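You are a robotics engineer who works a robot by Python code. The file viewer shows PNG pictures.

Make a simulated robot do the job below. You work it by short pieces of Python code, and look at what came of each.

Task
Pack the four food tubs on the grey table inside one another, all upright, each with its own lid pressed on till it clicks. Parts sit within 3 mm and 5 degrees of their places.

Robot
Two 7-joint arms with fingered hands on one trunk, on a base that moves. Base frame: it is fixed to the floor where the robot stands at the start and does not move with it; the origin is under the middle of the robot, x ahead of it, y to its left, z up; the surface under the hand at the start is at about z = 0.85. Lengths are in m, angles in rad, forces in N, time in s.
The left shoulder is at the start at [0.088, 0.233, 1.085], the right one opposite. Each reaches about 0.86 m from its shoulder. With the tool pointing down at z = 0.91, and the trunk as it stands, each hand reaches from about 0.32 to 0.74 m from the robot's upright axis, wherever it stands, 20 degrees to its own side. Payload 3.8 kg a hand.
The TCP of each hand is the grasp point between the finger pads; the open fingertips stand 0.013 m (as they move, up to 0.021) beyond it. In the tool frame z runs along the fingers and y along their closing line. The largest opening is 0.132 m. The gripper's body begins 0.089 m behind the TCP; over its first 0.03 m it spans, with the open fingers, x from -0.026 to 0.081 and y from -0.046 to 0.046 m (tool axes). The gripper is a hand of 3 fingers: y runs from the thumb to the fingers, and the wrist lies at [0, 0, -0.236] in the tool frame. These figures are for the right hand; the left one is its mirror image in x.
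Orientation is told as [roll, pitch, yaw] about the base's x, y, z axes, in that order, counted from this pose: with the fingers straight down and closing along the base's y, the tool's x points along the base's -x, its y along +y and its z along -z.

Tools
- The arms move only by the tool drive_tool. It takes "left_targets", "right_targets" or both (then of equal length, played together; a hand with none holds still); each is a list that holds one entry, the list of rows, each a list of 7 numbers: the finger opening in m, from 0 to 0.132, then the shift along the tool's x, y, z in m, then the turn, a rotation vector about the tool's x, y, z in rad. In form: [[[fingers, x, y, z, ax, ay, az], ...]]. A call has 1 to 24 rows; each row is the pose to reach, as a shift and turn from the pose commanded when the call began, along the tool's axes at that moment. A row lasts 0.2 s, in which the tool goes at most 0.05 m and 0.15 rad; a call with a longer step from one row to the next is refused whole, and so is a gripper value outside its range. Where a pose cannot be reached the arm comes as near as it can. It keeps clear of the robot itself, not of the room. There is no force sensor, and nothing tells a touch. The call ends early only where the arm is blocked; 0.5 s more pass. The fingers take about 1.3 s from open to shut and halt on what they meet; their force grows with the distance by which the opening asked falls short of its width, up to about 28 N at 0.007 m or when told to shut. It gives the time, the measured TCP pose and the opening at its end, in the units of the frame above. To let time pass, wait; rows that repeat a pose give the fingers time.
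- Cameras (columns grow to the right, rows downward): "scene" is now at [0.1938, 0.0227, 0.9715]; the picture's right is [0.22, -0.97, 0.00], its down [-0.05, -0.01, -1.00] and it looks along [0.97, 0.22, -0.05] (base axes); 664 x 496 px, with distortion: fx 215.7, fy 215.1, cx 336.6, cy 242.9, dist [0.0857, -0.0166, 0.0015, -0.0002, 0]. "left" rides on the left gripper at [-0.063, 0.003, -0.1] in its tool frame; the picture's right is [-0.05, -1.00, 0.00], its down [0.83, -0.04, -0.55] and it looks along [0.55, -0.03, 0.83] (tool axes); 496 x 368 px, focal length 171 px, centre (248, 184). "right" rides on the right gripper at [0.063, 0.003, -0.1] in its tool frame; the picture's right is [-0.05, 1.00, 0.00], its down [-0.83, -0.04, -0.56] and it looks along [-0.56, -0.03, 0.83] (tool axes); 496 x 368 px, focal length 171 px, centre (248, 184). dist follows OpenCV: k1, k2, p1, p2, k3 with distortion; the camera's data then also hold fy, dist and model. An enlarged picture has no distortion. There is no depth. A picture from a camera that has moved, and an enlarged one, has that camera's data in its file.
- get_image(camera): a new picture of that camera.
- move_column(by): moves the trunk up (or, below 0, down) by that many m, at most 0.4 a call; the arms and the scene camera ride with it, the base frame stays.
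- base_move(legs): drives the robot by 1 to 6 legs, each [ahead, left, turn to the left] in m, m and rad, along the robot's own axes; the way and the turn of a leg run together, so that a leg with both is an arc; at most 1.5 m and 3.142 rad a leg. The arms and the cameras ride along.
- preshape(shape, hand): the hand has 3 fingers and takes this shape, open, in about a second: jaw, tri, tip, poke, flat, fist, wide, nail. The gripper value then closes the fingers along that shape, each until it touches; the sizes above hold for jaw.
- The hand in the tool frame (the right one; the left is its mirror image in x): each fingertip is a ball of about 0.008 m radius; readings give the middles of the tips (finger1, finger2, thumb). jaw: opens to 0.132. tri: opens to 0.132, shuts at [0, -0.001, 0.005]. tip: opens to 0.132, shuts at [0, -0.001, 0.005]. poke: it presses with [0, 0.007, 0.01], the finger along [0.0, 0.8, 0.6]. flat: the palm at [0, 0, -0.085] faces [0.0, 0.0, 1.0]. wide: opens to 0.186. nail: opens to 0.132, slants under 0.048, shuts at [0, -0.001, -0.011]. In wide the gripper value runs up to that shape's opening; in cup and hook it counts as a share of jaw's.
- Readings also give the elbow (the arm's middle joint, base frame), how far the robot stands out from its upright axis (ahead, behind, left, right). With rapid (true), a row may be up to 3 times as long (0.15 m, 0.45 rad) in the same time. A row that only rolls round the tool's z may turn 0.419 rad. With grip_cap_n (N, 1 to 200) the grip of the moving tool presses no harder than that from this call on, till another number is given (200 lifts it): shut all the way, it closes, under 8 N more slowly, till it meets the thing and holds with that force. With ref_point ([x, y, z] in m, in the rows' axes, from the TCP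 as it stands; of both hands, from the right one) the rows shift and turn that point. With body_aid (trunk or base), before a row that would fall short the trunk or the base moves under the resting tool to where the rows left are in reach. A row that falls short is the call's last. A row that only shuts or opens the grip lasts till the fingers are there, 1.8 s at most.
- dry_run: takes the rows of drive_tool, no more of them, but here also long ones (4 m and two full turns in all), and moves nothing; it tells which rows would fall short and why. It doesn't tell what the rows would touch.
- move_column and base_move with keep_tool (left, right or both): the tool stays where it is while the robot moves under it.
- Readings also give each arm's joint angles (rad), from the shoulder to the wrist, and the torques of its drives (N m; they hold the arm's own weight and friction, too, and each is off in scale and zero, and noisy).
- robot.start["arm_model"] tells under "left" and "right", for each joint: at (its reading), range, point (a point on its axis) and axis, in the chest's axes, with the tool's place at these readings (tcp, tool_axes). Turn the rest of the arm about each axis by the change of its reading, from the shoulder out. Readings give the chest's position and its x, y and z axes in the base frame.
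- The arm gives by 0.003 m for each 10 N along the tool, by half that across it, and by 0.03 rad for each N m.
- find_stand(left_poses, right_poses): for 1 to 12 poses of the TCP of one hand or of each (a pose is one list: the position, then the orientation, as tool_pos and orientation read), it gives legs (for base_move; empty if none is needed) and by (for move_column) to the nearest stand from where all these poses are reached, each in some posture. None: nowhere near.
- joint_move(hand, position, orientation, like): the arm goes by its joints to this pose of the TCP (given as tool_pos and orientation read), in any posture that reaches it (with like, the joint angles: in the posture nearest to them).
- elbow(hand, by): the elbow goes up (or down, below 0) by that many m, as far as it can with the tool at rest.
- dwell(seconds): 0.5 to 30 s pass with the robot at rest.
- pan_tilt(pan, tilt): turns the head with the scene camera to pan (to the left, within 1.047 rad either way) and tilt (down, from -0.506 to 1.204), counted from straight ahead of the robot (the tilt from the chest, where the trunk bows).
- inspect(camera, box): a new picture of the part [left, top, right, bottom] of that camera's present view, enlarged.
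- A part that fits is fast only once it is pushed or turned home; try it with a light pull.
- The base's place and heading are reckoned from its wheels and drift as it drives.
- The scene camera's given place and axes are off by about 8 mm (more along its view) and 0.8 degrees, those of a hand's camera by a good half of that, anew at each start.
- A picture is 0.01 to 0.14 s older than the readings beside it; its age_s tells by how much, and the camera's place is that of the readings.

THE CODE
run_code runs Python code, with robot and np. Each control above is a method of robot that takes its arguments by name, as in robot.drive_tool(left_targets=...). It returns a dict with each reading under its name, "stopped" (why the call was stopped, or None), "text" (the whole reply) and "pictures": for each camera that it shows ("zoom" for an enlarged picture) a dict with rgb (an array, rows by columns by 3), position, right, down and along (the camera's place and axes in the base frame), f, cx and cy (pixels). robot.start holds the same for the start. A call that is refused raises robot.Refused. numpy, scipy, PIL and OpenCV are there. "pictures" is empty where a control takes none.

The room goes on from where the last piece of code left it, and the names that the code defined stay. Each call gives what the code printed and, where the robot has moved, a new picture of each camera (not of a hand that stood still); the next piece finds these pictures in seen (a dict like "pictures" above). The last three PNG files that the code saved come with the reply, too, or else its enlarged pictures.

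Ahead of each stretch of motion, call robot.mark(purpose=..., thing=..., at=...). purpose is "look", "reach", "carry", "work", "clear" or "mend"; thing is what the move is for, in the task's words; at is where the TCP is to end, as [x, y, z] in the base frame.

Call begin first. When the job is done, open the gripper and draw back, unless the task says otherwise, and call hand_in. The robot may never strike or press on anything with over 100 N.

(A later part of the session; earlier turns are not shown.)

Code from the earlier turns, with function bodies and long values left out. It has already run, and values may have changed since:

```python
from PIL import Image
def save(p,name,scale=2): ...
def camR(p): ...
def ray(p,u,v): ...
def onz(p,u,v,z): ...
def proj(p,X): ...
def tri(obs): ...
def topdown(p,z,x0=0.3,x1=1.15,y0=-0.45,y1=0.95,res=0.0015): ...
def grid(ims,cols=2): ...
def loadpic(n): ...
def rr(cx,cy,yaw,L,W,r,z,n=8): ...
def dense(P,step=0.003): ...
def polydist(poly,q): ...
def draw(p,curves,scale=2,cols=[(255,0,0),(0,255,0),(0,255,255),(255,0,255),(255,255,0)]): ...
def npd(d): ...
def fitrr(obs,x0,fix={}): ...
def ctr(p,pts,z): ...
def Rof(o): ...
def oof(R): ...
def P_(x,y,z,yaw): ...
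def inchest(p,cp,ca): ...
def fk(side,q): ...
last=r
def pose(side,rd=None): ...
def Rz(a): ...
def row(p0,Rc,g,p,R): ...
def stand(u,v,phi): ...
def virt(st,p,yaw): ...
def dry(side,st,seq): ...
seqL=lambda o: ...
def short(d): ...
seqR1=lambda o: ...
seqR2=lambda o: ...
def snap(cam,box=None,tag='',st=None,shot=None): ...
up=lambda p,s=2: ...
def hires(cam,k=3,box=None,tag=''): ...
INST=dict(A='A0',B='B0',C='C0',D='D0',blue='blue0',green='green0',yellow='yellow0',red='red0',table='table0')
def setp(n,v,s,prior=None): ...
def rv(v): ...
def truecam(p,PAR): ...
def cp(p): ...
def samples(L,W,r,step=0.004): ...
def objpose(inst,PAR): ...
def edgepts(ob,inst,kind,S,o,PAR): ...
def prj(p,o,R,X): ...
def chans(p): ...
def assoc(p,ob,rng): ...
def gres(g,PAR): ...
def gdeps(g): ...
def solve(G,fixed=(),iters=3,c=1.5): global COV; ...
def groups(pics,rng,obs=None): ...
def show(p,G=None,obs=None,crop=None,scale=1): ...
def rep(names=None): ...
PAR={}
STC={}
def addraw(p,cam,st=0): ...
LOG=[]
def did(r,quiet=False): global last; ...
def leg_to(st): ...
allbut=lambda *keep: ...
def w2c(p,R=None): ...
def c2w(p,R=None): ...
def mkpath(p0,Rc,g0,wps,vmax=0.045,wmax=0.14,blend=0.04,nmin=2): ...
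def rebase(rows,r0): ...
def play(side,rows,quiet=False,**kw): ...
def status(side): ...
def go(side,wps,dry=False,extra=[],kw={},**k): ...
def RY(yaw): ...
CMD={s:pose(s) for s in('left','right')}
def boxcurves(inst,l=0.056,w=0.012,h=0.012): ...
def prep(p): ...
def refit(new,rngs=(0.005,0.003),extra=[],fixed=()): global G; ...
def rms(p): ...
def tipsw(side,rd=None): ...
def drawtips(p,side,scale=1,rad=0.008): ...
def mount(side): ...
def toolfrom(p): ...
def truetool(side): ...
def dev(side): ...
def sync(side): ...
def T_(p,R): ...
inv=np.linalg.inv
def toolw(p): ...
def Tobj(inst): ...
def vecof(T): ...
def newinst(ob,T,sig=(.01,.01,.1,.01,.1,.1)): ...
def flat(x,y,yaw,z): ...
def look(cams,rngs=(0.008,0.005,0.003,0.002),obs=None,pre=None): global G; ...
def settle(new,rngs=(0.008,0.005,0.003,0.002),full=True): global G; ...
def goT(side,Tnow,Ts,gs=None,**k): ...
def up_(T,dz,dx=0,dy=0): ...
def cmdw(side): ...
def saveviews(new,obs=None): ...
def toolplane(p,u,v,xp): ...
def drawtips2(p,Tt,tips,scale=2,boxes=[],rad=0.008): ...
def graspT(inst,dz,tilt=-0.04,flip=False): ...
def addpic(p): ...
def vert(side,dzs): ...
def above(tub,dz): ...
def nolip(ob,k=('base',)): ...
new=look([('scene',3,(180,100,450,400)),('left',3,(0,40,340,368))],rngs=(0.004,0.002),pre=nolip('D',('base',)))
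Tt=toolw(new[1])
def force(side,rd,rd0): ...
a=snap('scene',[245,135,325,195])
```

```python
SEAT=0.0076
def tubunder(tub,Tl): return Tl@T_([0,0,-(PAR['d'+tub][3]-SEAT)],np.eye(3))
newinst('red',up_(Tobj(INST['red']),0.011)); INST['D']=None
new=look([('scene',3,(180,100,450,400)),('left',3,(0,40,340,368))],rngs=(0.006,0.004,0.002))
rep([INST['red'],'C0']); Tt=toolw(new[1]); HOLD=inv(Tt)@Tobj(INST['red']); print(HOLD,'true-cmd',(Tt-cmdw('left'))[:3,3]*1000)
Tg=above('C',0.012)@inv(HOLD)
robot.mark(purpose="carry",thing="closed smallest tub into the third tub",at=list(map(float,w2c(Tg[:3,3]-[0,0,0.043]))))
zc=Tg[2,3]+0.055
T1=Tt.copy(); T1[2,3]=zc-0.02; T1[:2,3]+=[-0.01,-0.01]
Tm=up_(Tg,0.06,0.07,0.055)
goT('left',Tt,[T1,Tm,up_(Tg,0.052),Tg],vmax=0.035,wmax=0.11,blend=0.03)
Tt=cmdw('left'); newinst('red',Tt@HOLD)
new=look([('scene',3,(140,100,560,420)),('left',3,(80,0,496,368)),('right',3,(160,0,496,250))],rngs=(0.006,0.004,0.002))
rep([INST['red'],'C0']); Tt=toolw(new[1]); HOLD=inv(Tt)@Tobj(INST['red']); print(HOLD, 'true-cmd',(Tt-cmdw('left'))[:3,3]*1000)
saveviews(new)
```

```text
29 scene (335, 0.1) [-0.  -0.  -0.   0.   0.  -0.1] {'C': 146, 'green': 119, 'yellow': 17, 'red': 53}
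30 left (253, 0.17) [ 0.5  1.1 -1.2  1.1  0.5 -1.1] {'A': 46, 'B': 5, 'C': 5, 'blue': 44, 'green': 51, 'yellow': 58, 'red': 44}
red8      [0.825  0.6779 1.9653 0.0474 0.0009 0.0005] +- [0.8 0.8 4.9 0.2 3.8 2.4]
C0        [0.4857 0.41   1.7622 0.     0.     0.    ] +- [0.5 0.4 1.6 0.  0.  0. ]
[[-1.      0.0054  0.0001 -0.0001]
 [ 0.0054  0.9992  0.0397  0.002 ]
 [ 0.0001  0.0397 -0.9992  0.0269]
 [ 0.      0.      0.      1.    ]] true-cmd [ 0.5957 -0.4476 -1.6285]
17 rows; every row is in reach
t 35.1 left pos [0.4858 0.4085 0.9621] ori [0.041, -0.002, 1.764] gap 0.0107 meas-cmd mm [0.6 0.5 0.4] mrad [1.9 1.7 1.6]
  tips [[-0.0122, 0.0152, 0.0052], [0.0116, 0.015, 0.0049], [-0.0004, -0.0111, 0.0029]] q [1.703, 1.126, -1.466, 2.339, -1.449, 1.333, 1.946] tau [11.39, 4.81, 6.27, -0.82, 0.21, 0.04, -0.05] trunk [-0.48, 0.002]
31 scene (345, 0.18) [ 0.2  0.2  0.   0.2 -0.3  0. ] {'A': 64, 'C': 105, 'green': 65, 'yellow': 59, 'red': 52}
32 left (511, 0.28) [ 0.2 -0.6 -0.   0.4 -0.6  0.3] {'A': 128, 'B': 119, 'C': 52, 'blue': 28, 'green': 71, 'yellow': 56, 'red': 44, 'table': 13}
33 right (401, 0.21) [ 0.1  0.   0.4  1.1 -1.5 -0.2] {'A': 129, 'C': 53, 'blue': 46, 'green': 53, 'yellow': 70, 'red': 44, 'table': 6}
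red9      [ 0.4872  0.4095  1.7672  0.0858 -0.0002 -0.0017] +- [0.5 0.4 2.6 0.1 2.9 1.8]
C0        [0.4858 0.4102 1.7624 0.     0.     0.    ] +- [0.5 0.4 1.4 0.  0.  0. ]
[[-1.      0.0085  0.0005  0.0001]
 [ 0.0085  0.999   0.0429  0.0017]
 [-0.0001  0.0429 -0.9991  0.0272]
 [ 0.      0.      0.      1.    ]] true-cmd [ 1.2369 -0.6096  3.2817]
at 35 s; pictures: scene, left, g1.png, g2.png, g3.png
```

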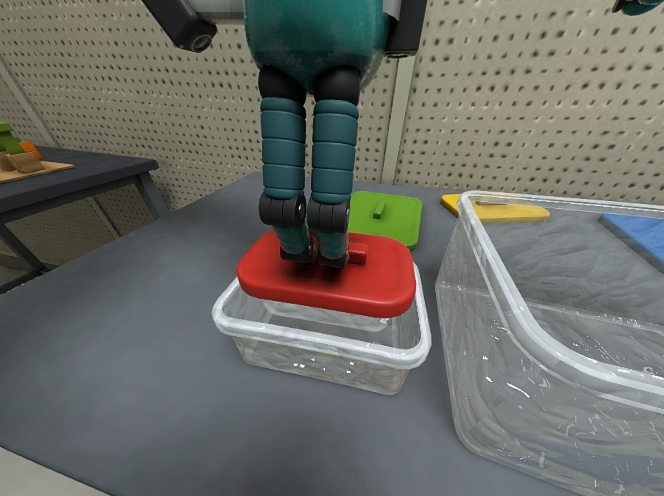

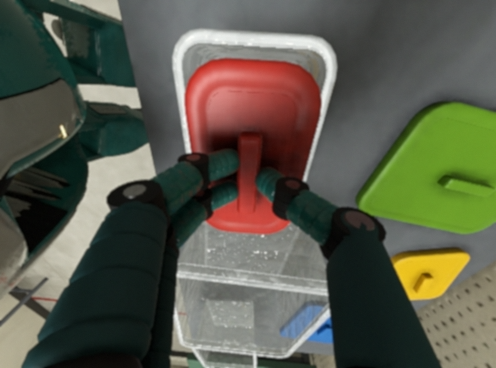

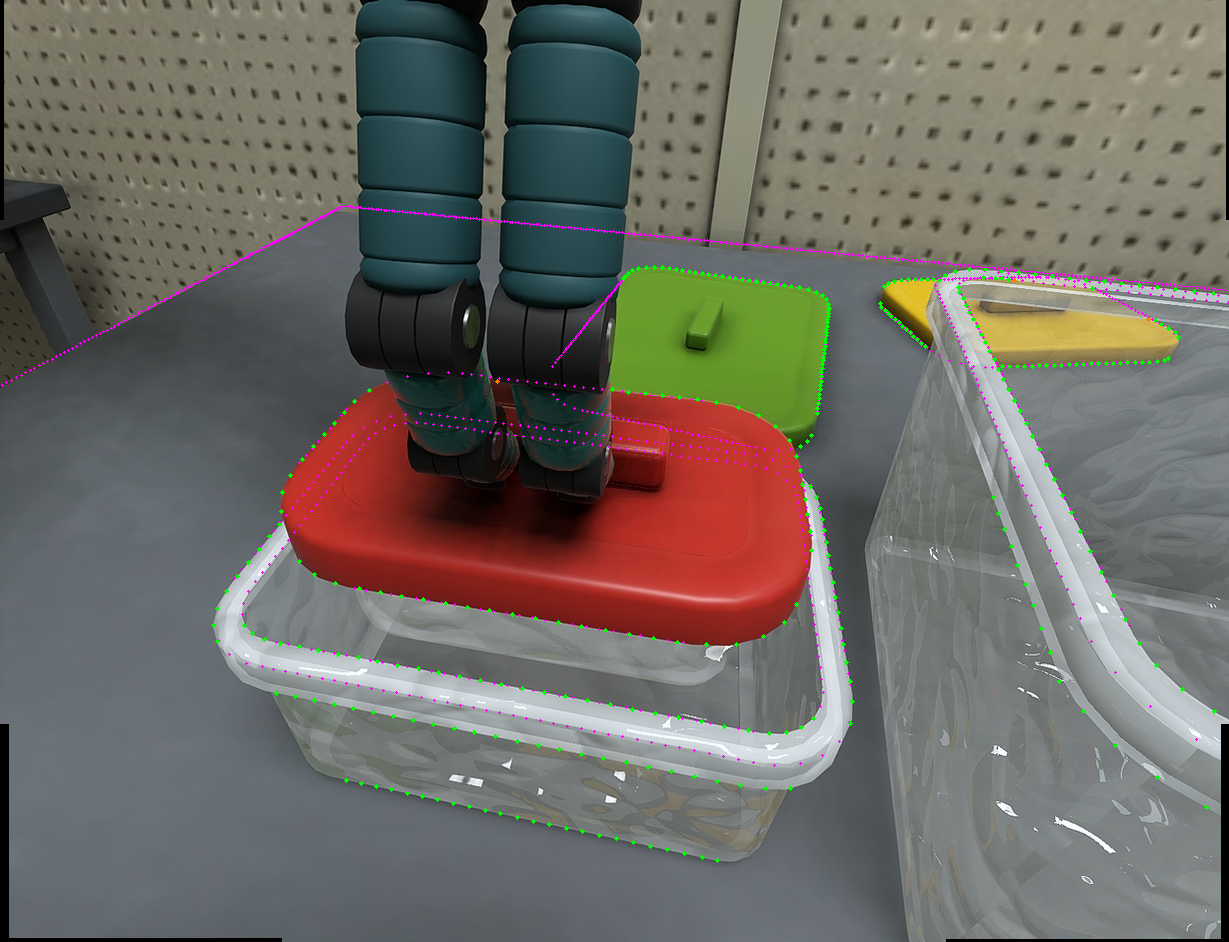

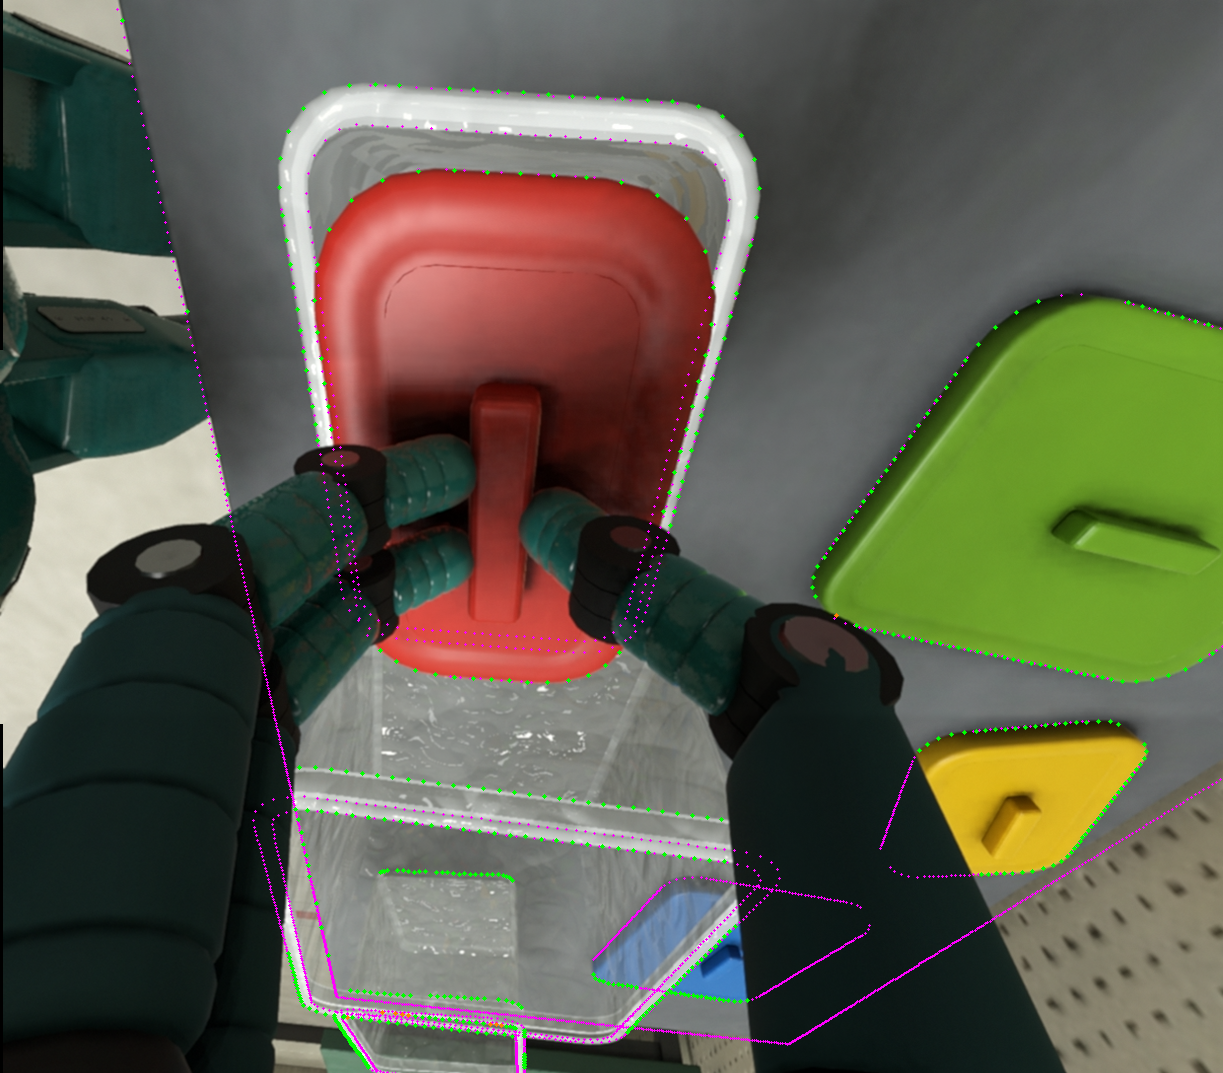

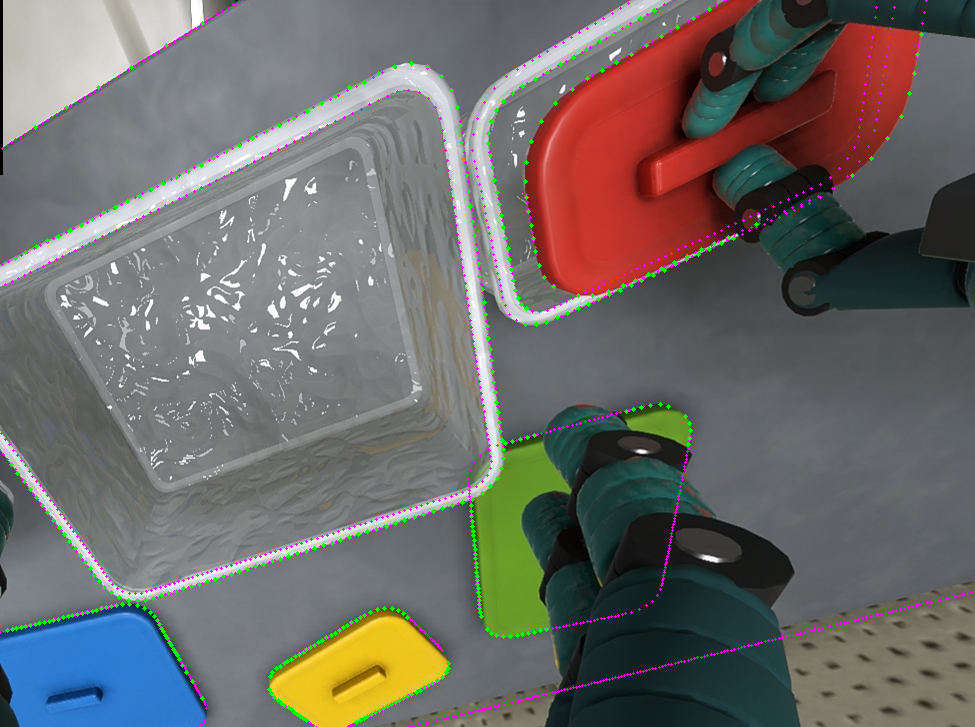

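```python
def at(tub,z):
    x,y,yaw=PAR[INST[tub]][:3]; return flat(x,y,yaw,PAR['zt'][0]+z)
Tg=at('C',0.0405)@inv(HOLD)
goT('left',Tt,[up_(Tg,0.03),Tg],vmax=0.013,blend=0.006)
Tt=cmdw('left'); newinst('red',Tt@HOLD)
new=look([('scene',3,(140,100,560,420)),('left',3,(80,0,496,368)),('right',3,(160,0,496,250))],rngs=(0.006,0.004,0.002))
rep([INST['red'],'C0']); Tt=toolw(new[1]); HOLD=inv(Tt)@Tobj(INST['red']); print(HOLD, 'true-cmd',(Tt-cmdw('left'))[:3,3]*1000)
saveviews(new[:2])
```

```text
6 rows; every row is in reach
t 36.6 left pos [0.4863 0.4102 0.9178] ori [0.044, 0.001, 1.757] gap 0.0108 meas-cmd mm [ 1.2  2.1 -1.9] mrad [-0.7  1.  -2.7]
  tips [[-0.0122, 0.0152, 0.0052], [0.0116, 0.015, 0.0049], [-0.0004, -0.0111, 0.0029]] q [1.62, 1.084, -1.541, 2.33, -1.587, 1.276, 1.962] tau [10.74, 5.67, 5.07, 0.17, -0.01, 0.09, -0.04] trunk [-0.48, 0.002]
34 scene (370, 0.19) [ 0.1  0.1 -0.   0.3 -0.3  0. ] {'A': 63, 'C': 130, 'green': 92, 'yellow': 57, 'red': 28}
35 left (289, 0.24) [ 0.9  0.1  0.5  1.3  0.5 -0.4] {'A': 55, 'B': 8, 'C': 72, 'green': 54, 'yellow': 56, 'red': 44}
36 right (392, 0.17) [ 0.1  0.1  0.4  1.1 -1.2 -0.2] {'A': 129, 'C': 49, 'blue': 44, 'green': 55, 'yellow': 69, 'red': 40, 'table': 6}
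red10     [ 0.4861  0.4111  1.7602  0.0411 -0.0055 -0.0001] +- [0.5 0.4 2.8 0.1 5.7 2.5]
C0        [0.4858 0.4102 1.7618 0.     0.     0.    ] +- [0.5 0.4 1.3 0.  0.  0. ]
[[-1.      0.0092 -0.0015  0.0003]
 [ 0.0092  0.9988  0.0482  0.002 ]
 [ 0.0019  0.0482 -0.9988  0.0269]
 [ 0.      0.      0.      1.    ]] true-cmd [0.3644 1.0727 0.3511]
at 37 s; pictures: scene, left, g1.png, g2.png
```

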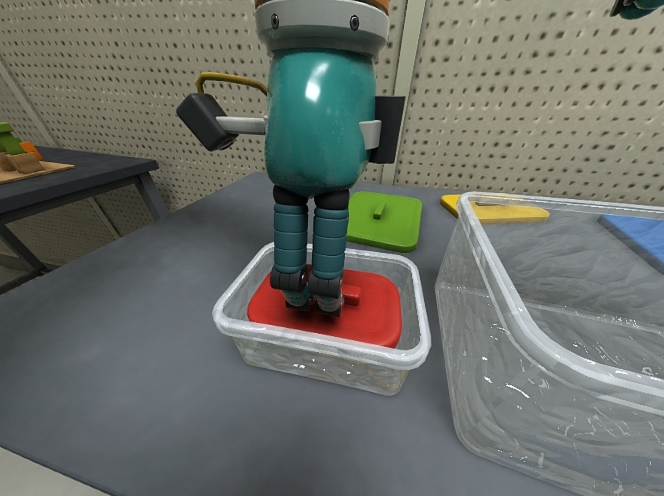

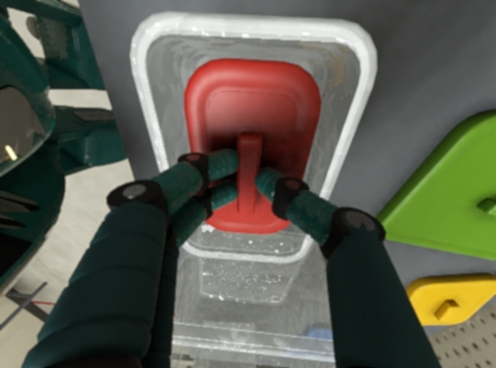

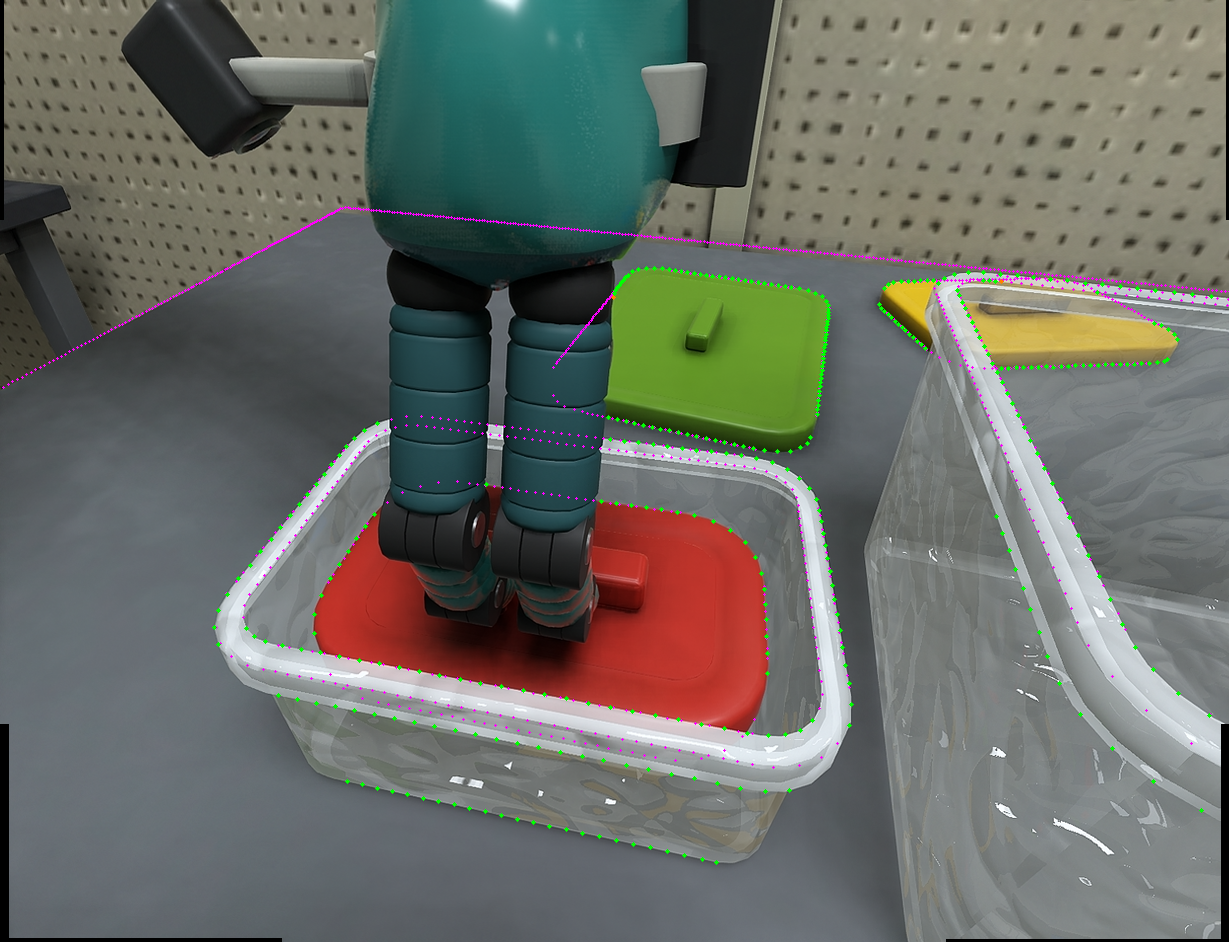

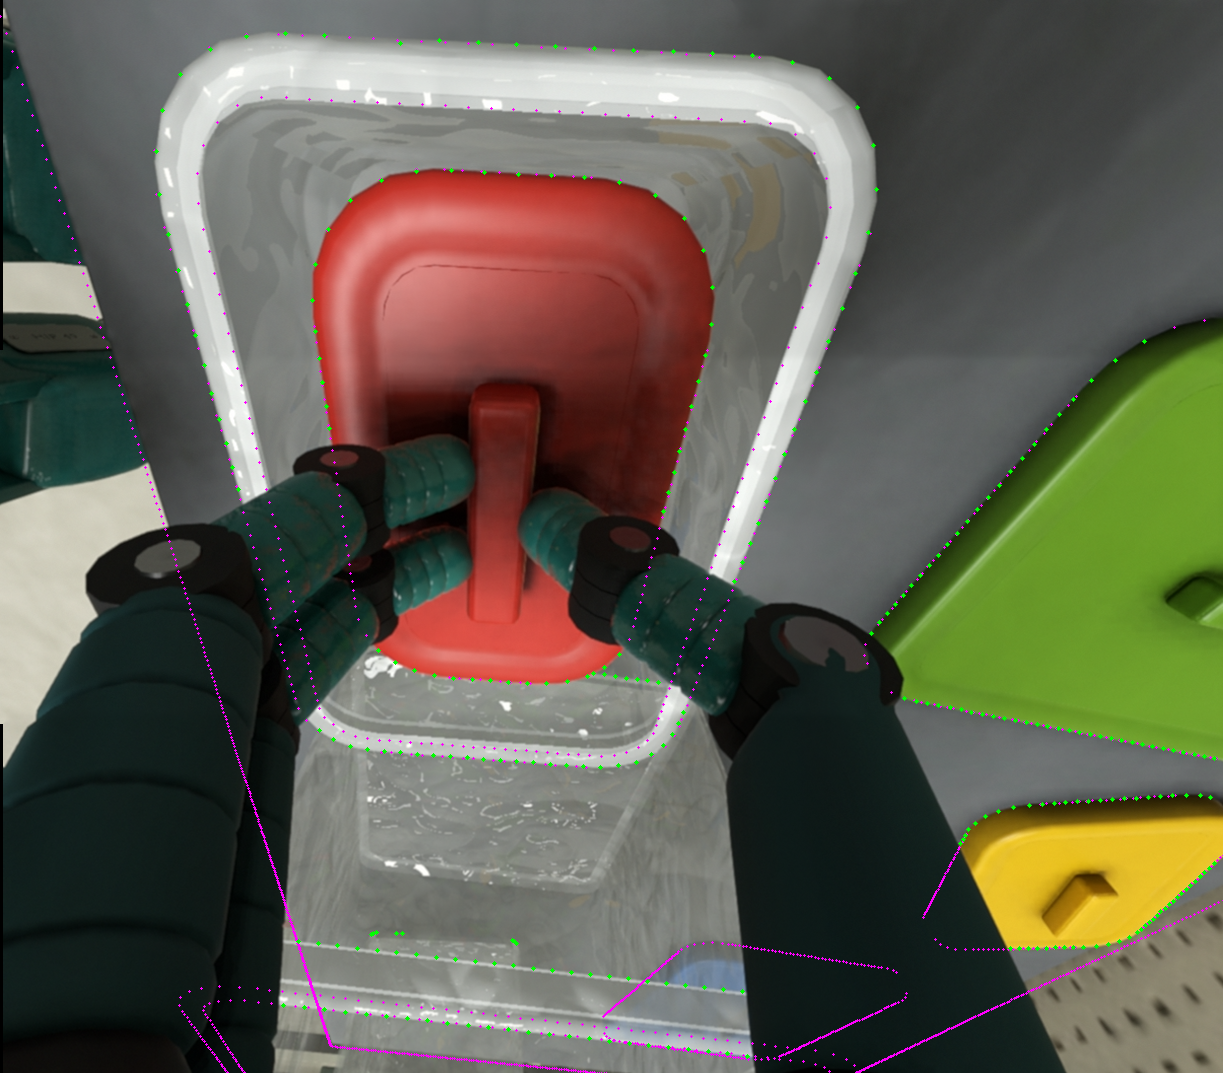

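```python
Tg=at('C',0.0388)@inv(HOLD); Tg[:3,:3]=Tt[:3,:3]
CMD['left']=w2c(Tt[:3,3],Tt[:3,:3]); p0,Rc=CMD['left']
r1=row(p0,Rc,0,*w2c(Tg[:3,3],Tg[:3,:3])); print(np.round(r1,4))
play('left',[r1],quiet=True)
Tp=T_([0.60,0.55,1.09],RY(1.0))
robot.mark(purpose="clear",thing="smallest tub in the third tub",at=list(map(float,w2c(Tp[:3,3]))))
play('left',[[0.026,0,0,0,0,0,0]])
T0=cmdw('left')
go('left',[(up_(T0,0.075)[:3,3],T0[:3,:3],0.026),(Tp[:3,3],Tp[:3,:3],0.132)],vmax=0.04,blend=0.04)
newinst('red',at('C',0.040),(.005,.005,.05,.003,1e-6,1e-6))
new=look([('scene',3,(140,100,560,420)),('left',3,(80,0,496,368)),('right',3,(160,0,496,250))],rngs=(0.006,0.004,0.002))
rep([INST['red'],'C0'])
saveviews(new[:2])
```

```text
[0.     0.0008 0.0002 0.0023 0.     0.     0.    ]
t 38.5 left pos [0.4871 0.4079 0.9187] ori [0.038, 0.0, 1.756] gap 0.028 meas-cmd mm [ 1.9 -0.4  1. ] mrad [-0.8 -4.9 -0.7]
  tips [[-0.0125, 0.0219, 0.0049], [0.0119, 0.0212, 0.0047], [-0.0003, -0.019, 0.0041]] q [1.62, 1.08, -1.541, 2.328, -1.595, 1.278, 1.965] tau [9.34, 3.97, 3.71, 0.12, 0.56, -0.31, -0.06] trunk [-0.48, 0.002]
9 rows; every row is in reach
t 40.8 left pos [0.5931 0.5487 1.0863] ori [-0.002, 0.001, 1.005] gap 0.115 meas-cmd mm [-2.3  0.8 -3.7] mrad [-1.9 -1.2 -0.8]
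  tips [[-0.0122, 0.0692, 0.006], [0.0121, 0.0695, 0.0059], [0.0011, -0.0714, 0.005]] q [1.747, 1.55, -1.292, 2.037, -1.215, 1.62, 0.525] tau [9.81, 3.93, 6.93, -1.63, 0.14, 0.02, -0.03] trunk [-0.48, 0.002]
37 scene (432, 0.18) [-0.   0.  -0.1  0.2 -0.2  0.1] {'A': 64, 'C': 146, 'green': 121, 'yellow': 60, 'red': 41}
38 left (780, 0.24) [-0.9 -0.9 -0.5 -2.7 -1.7 -1.3] {'A': 209, 'B': 117, 'C': 124, 'blue': 51, 'green': 116, 'yellow': 92, 'red': 34, 'table': 37}
39 right (420, 0.17) [-0.   0.2  0.1  1.2 -0.9  0. ] {'A': 128, 'C': 73, 'blue': 39, 'green': 55, 'yellow': 70, 'red': 49, 'table': 6}
red11     [0.487  0.4115 1.7655 0.0416 0.     0.    ] +- [0.5 0.4 2.9 0.1 0.  0. ]
C0        [0.4857 0.4102 1.7621 0.     0.     0.    ] +- [0.4 0.4 1.3 0.  0.  0. ]
at 41 s; pictures: scene, left, g1.png, g2.png
```

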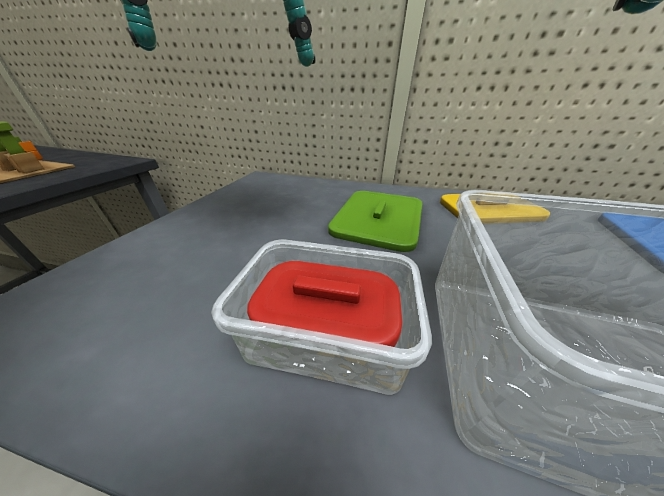

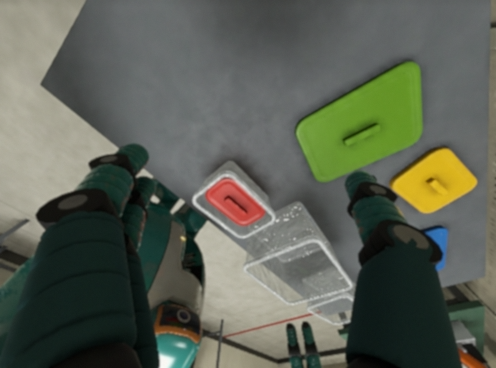

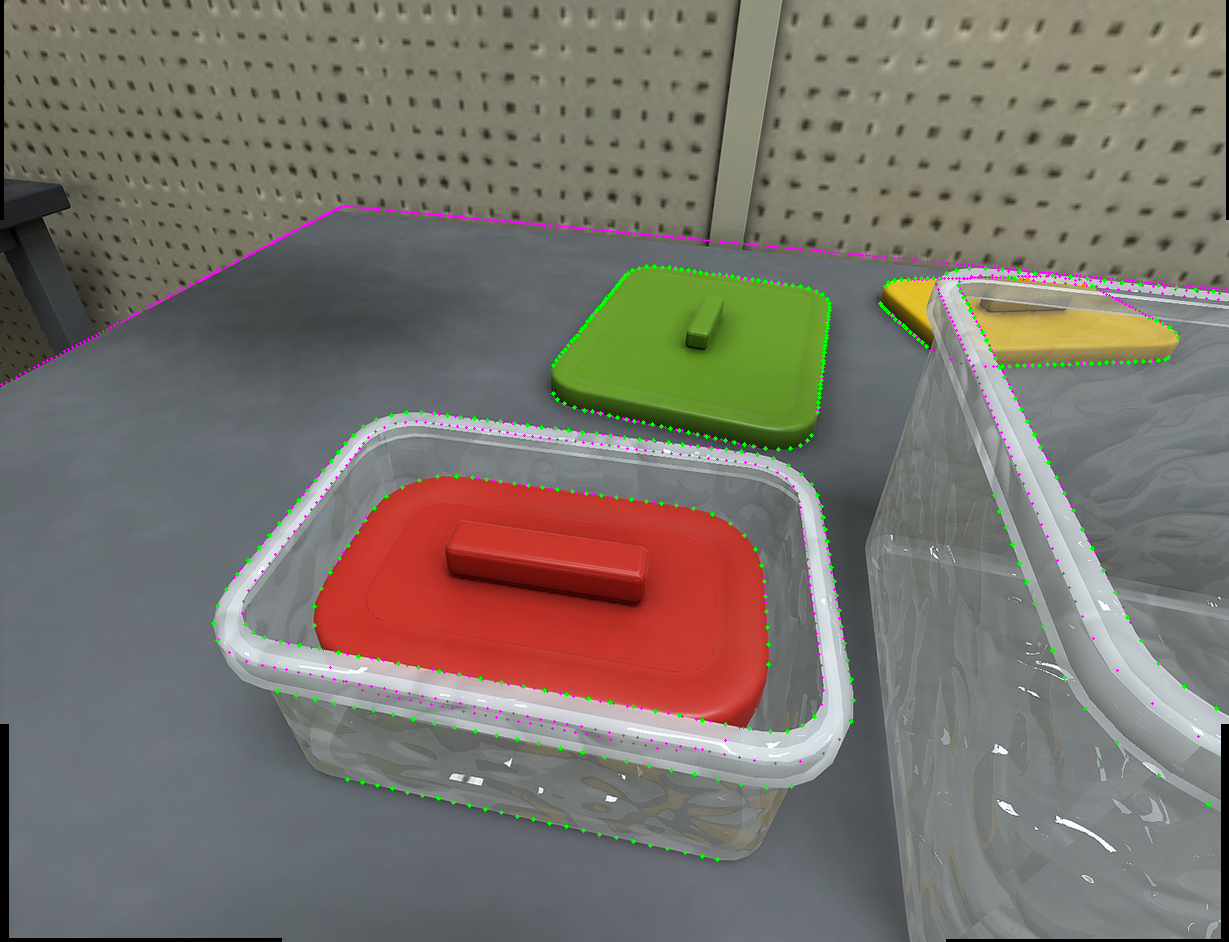

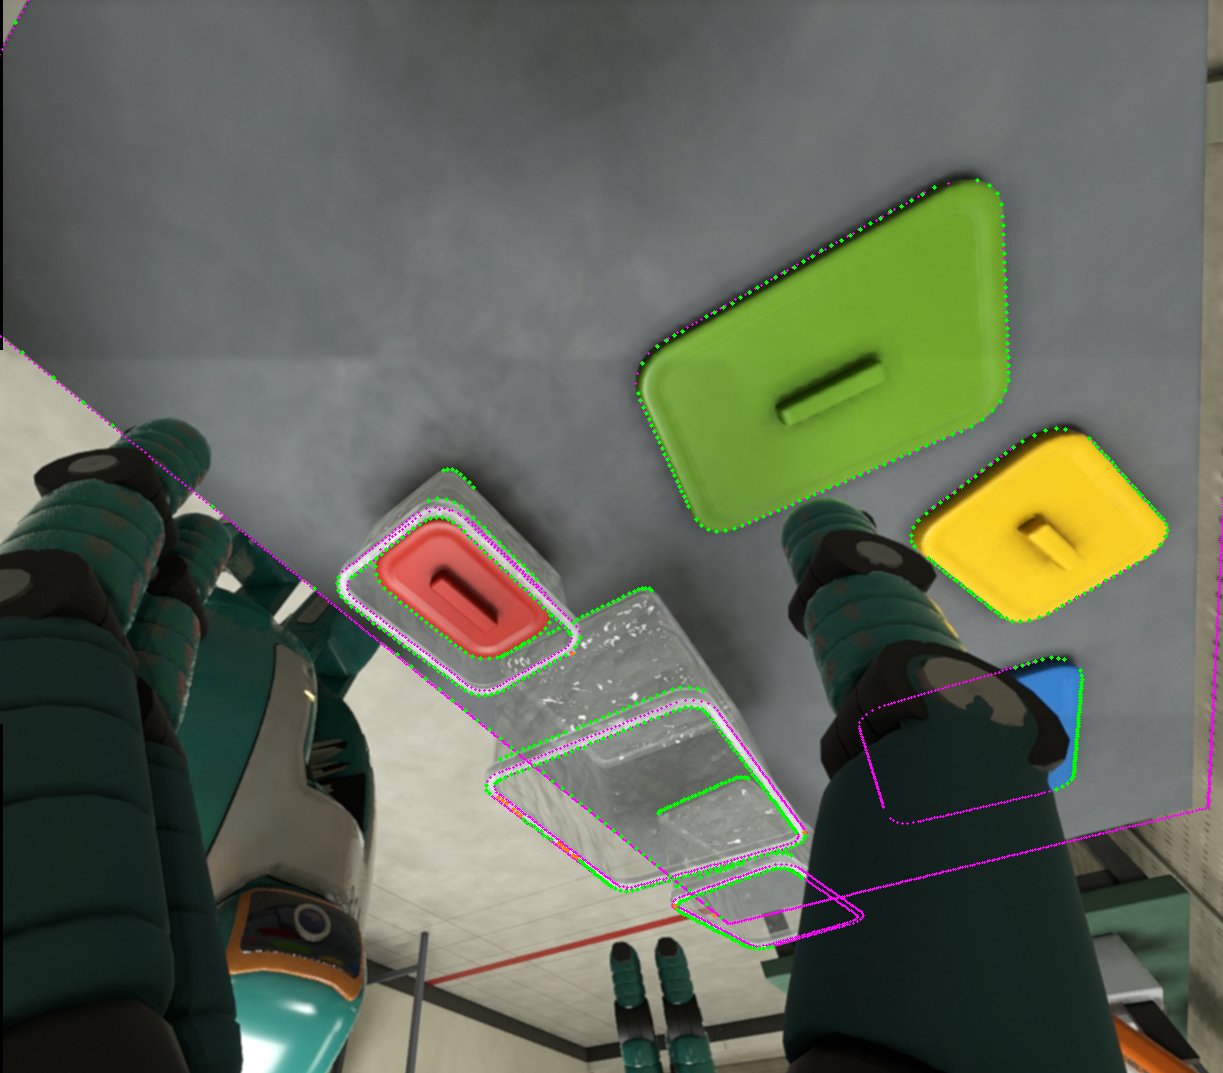

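```python
def dryv(side,st,seq):
    b=np.array(last['robot x, y, heading']); p0,Rc=pose(side); rows=[]
    for p,yaw in seq:
        q=Rz(b[2]-st[2])@(w2c(p)-[st[0],st[1],0])+[b[0],b[1],0]; rows.append(row(p0,Rc,0.04,q,RY(yaw+b[2]-st[2])@rv([-0.04,0,0])))
    return robot.dry_run(**{side+'_targets':[rows]})
rep(['A0','B0','C0','yellow0','green0','blue0','table0'])
xy=lambda n,z:[*PAR[n][:2],z]
def s1(o): return [([0.7,0.3,1.05],1.2+o*0.8),(xy('yellow0',0.92),2.04+o),(xy('yellow0',0.875),2.04+o),(xy('yellow0',0.97),2.04+o),([0.7,0.41,0.98],1.76+o),(xy('C0',0.98),1.76+o),(xy('C0',0.925),1.76+o),(xy('C0',1.09),1.76+o),(xy('B0',1.09),1.84+o),(xy('B0',0.94),1.84+o)]
def s2(o,og): return [(xy('B0',1.05),1.84+o),(xy('green0',1.0),og),(xy('green0',0.875),og),(xy('green0',1.0),og),([0.75,0.0,1.0],1.84+o),(xy('B0',1.0),1.84+o),(xy('B0',0.95),1.84+o),(xy('B0',1.11),1.84+o),(xy('A0',1.11),1.67+o),(xy('A0',0.965),1.67+o),(xy('A0',1.05),1.67+o),(xy('blue0',1.02),1.59+o),(xy('blue0',0.875),1.59+o)]
b=last['robot x, y, heading']
for st in ([b[0],b[1],0.50],[b[0]+0.012,b[1]-0.03,0.50],[b[0]+0.012,b[1]-0.03,0.42]):
    for o in(-np.pi,0):
        print(st,round(o),'|',short(dryv('right',st,s1(o)))[:150],'|',short(dryv('right',st,s2(o,0.03)))[:150])
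```

```text
A0        [0.5339 0.1981 1.6752 0.     0.     0.    ] +- [0.5 0.4 1.3 0.  0.  0. ]
B0        [ 0.5635 -0.1114  1.8443  0.      0.      0.    ] +- [0.7 0.6 1.5 0.  0.  0. ]
C0        [0.4857 0.4102 1.7621 0.     0.     0.    ] +- [0.4 0.4 1.3 0.  0.  0. ]
yellow0   [0.8784 0.2168 2.0405 0.     0.     0.    ] +- [0.6 0.6 1.5 0.  0.  0. ]
green0    [0.7538 0.4181 0.0291 0.     0.     0.    ] +- [0.5 0.5 1.3 0.  0.  0. ]
blue0     [ 0.8229 -0.073   1.5888  0.      0.      0.    ] +- [0.8 0.7 1.5 0.  0.  0. ]
table0    [0.691  0.2035 1.7042 0.     0.     0.    ] +- [5.  5.  1.3 0.  0.  0. ]
[0.1626, 0.3348, 0.5] -3 | right hand would fall short: row 9, 10 (row 9: joint 2 at its end (1 is at the shoulder); short by 0.049 m and 0.0 rad; another posture of the arm rea | right hand would fall short: row 1, 6, 8, 9, 10, 11 (row 1: joint 2 at its end (1 is at the shoulder); short by 0.069 m and 0.209 rad; another posture
[0.1626, 0.3348, 0.5] 0 | right hand would fall short: row 3, 4, 9, 10 (row 3: joint 7 at its end (1 is at the shoulder); short by 0.034 m and 0.017 rad; another posture of the | right hand would fall short: row 1, 6, 7, 8, 12, 13 (row 1: joint 2, 7 at its end (1 is at the shoulder); short by 0.012 m and 0.017 rad; another post
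[0.1746, 0.30479999999999996, 0.5] -3 | every row is in reach | right hand would fall short: row 1, 6, 8, 9, 10, 11 (row 1: joint 2 at its end (1 is at the shoulder); short by 0.059 m and 0.192 rad; another posture
[0.1746, 0.30479999999999996, 0.5] 0 | every row is in reach | every row is in reach
[0.1746, 0.30479999999999996, 0.42] -3 | every row is in reach | every row is in reach
[0.1746, 0.30479999999999996, 0.42] 0 | right hand would fall short: row 3 (row 3: joint 7 at its end (1 is at the shoulder); short by 0.031 m and 0.0 rad; another posture of the arm reaches | every row is in reach
at 41 s; pictures: scene
```

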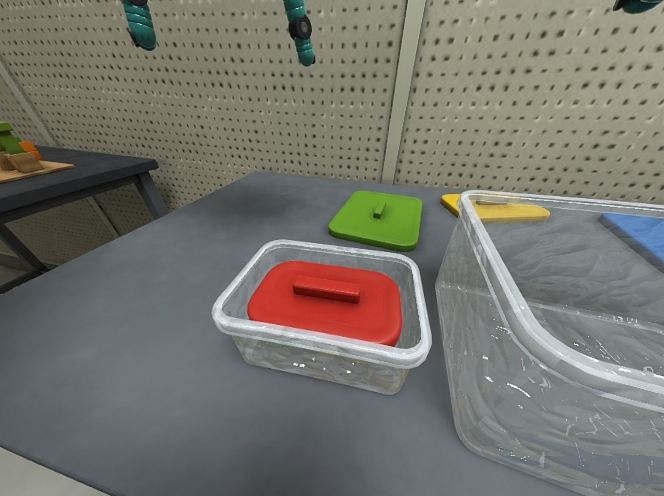

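```python
def st_(u,v,h):
    w=np.array([0.412+u*np.cos(0.133)-v*np.sin(0.133),u*np.sin(0.133)+v*np.cos(0.133),0]); c=w2c(w); return [c[0],c[1],h]
import re
def ok(d): 
    t=short(d); return 'ok' if 'every row' in t else re.sub(r'.*short: ','',t)[:60]
for v in(0.24,0.28,0.32):
  for h in (0.34,0.40,0.46):
    st=st_(-0.19,v,h); o=-np.pi
    print(v,h,np.round(st,3),'|',ok(dryv('right',st,s1(o))),'|',ok(dryv('right',st,s2(o,0.03))))
```

```text
0.24 0.34 [0.189 0.208 0.34 ] | ok | ok
0.24 0.4 [0.189 0.208 0.4  ] | ok | ok
0.24 0.46 [0.189 0.208 0.46 ] | ok | ok
0.28 0.34 [0.184 0.248 0.34 ] | ok | ok
0.28 0.4 [0.184 0.248 0.4  ] | ok | ok
0.28 0.46 [0.184 0.248 0.46 ] | ok | ok
0.32 0.34 [0.178 0.287 0.34 ] | ok | ok
0.32 0.4 [0.178 0.287 0.4  ] | ok | ok
0.32 0.46 [0.178 0.287 0.46 ] | ok | row 10 (row 10: joint 4, 6 at its end (1 is at the shoulder)
at 41 s; pictures: scene
```

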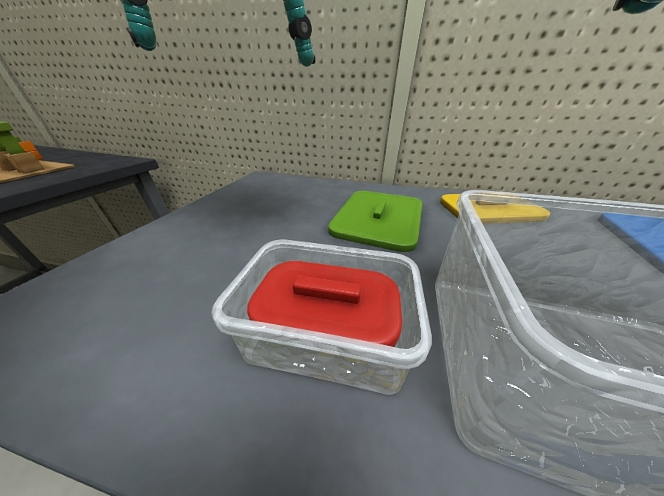

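```python
st=np.array(st_(-0.19,0.27,0.42)); lg=leg_to(st); print(st,lg)
robot.mark(purpose="reach",thing="yellow lid of the third tub",at=list(map(float,w2c(xy('yellow0',0.879)))))
did(robot.base_move(legs=[lg]))
did(robot.pan_tilt(pan=-0.05,tilt=0.6),True)
STAND=2; STC[2]=np.array([0.5,0.4,0]); setp('st2',PAR['st1'],[0.015,0.015,0.03])
new=[hires('scene',3,(0,140,664,496)),hires('right',3,(0,0,496,320)),hires('left',3,(0,60,496,368))]
for p in new: addpic(p)
for rng in (0.015,0.01,0.006):
    Gn=groups(new,rng,obs=['A','C','red','green','yellow','blue']); solve(Gn,fixed=tuple('='+n for n in PAR if n!='st2'),c=rng*600); print(PAR['st2'])
settle(new,(0.004,0.003,0.002))
rep(['st1','st2','cam_right','cam_left','cam_scene','zt','A0','B0','C0','yellow0','green0','blue0',INST['red']])
saveviews(new)
```

```text
[0.1851 0.2378 0.42  ] [0.012367668233176693, -0.10045351965103455, 0.629]
t 43.2 stopped None base [0.1842, 0.2404, 0.398] trunk [-0.479, 0.003]
  left [0.4207, 0.659, 1.0871] [-0.001, 0.005, 1.608] 0.1304 [1.747, 1.55, -1.292, 2.035, -1.213, 1.62, 0.525]
  right [0.5445, 0.3407, 1.0919] [-0.003, -0.003, 0.396] 0.1319 [1.649, 0.698, -0.899, 1.883, 1.744, -1.909, -0.003]
[-0.0003  0.0083  0.017 ]
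[-0.0003  0.0083  0.019 ]
[-0.0002  0.0082  0.0177]
40 scene (423, 0.24) [-0.2  0.   0.1  0.1 -0.1  0.5] {'A': 96, 'C': 118, 'green': 124, 'yellow': 41, 'red': 44}
41 right (557, 0.29) [-0.4 -0.8 -0.6 -1.9  2.1 -0.4] {'A': 90, 'B': 14, 'C': 110, 'blue': 92, 'green': 124, 'yellow': 51, 'red': 64, 'table': 12}
42 left (732, 0.32) [ 0.8  0.7  0.1  0.6 -0.8 -1.4] {'A': 186, 'B': 134, 'C': 134, 'blue': 93, 'green': 65, 'yellow': 28, 'red': 48, 'table': 44}
st1       [ 0.0039  0.0028 -0.0057] +- [0.5 0.5 0.5]
st2       [0.0002 0.0082 0.0167] +- [0.6 0.5 0.7]
cam_right [-0.0009  0.002  -0.0012  0.     -0.0039  0.0073] +- [0.6 1.  1.4 0.5 0.7 0.9]
cam_left  [-0.0019 -0.0029  0.0099  0.0025 -0.0049 -0.0078] +- [0.3 0.9 1.3 0.3 0.6 0.9]
cam_scene [-0.0015 -0.004   0.0001 -0.0062  0.0137 -0.0064] +- [0.5 1.4 0.9 0.2 0.9 0.6]
zt        [0.8521] +- [1.6]
A0        [0.5337 0.1981 1.6747 0.     0.     0.    ] +- [0.4 0.4 1.2 0.  0.  0. ]
B0        [ 0.5631 -0.1115  1.8432  0.      0.      0.    ] +- [0.6 0.6 1.4 0.  0.  0. ]
C0        [0.4857 0.4102 1.7615 0.     0.     0.    ] +- [0.4 0.4 1.2 0.  0.  0. ]
yellow0   [0.8783 0.2166 2.0399 0.     0.     0.    ] +- [0.6 0.6 1.4 0.  0.  0. ]
green0    [0.7539 0.418  0.0284 0.     0.     0.    ] +- [0.5 0.5 1.2 0.  0.  0. ]
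blue0     [ 0.8227 -0.0732  1.5882  0.      0.      0.    ] +- [0.7 0.6 1.4 0.  0.  0. ]
red11     [0.487  0.4116 1.7641 0.0415 0.     0.    ] +- [0.5 0.4 2.1 0.1 0.  0. ]
at 45 s; pictures: scene, right, left, g1.png, g2.png, g3.png
```

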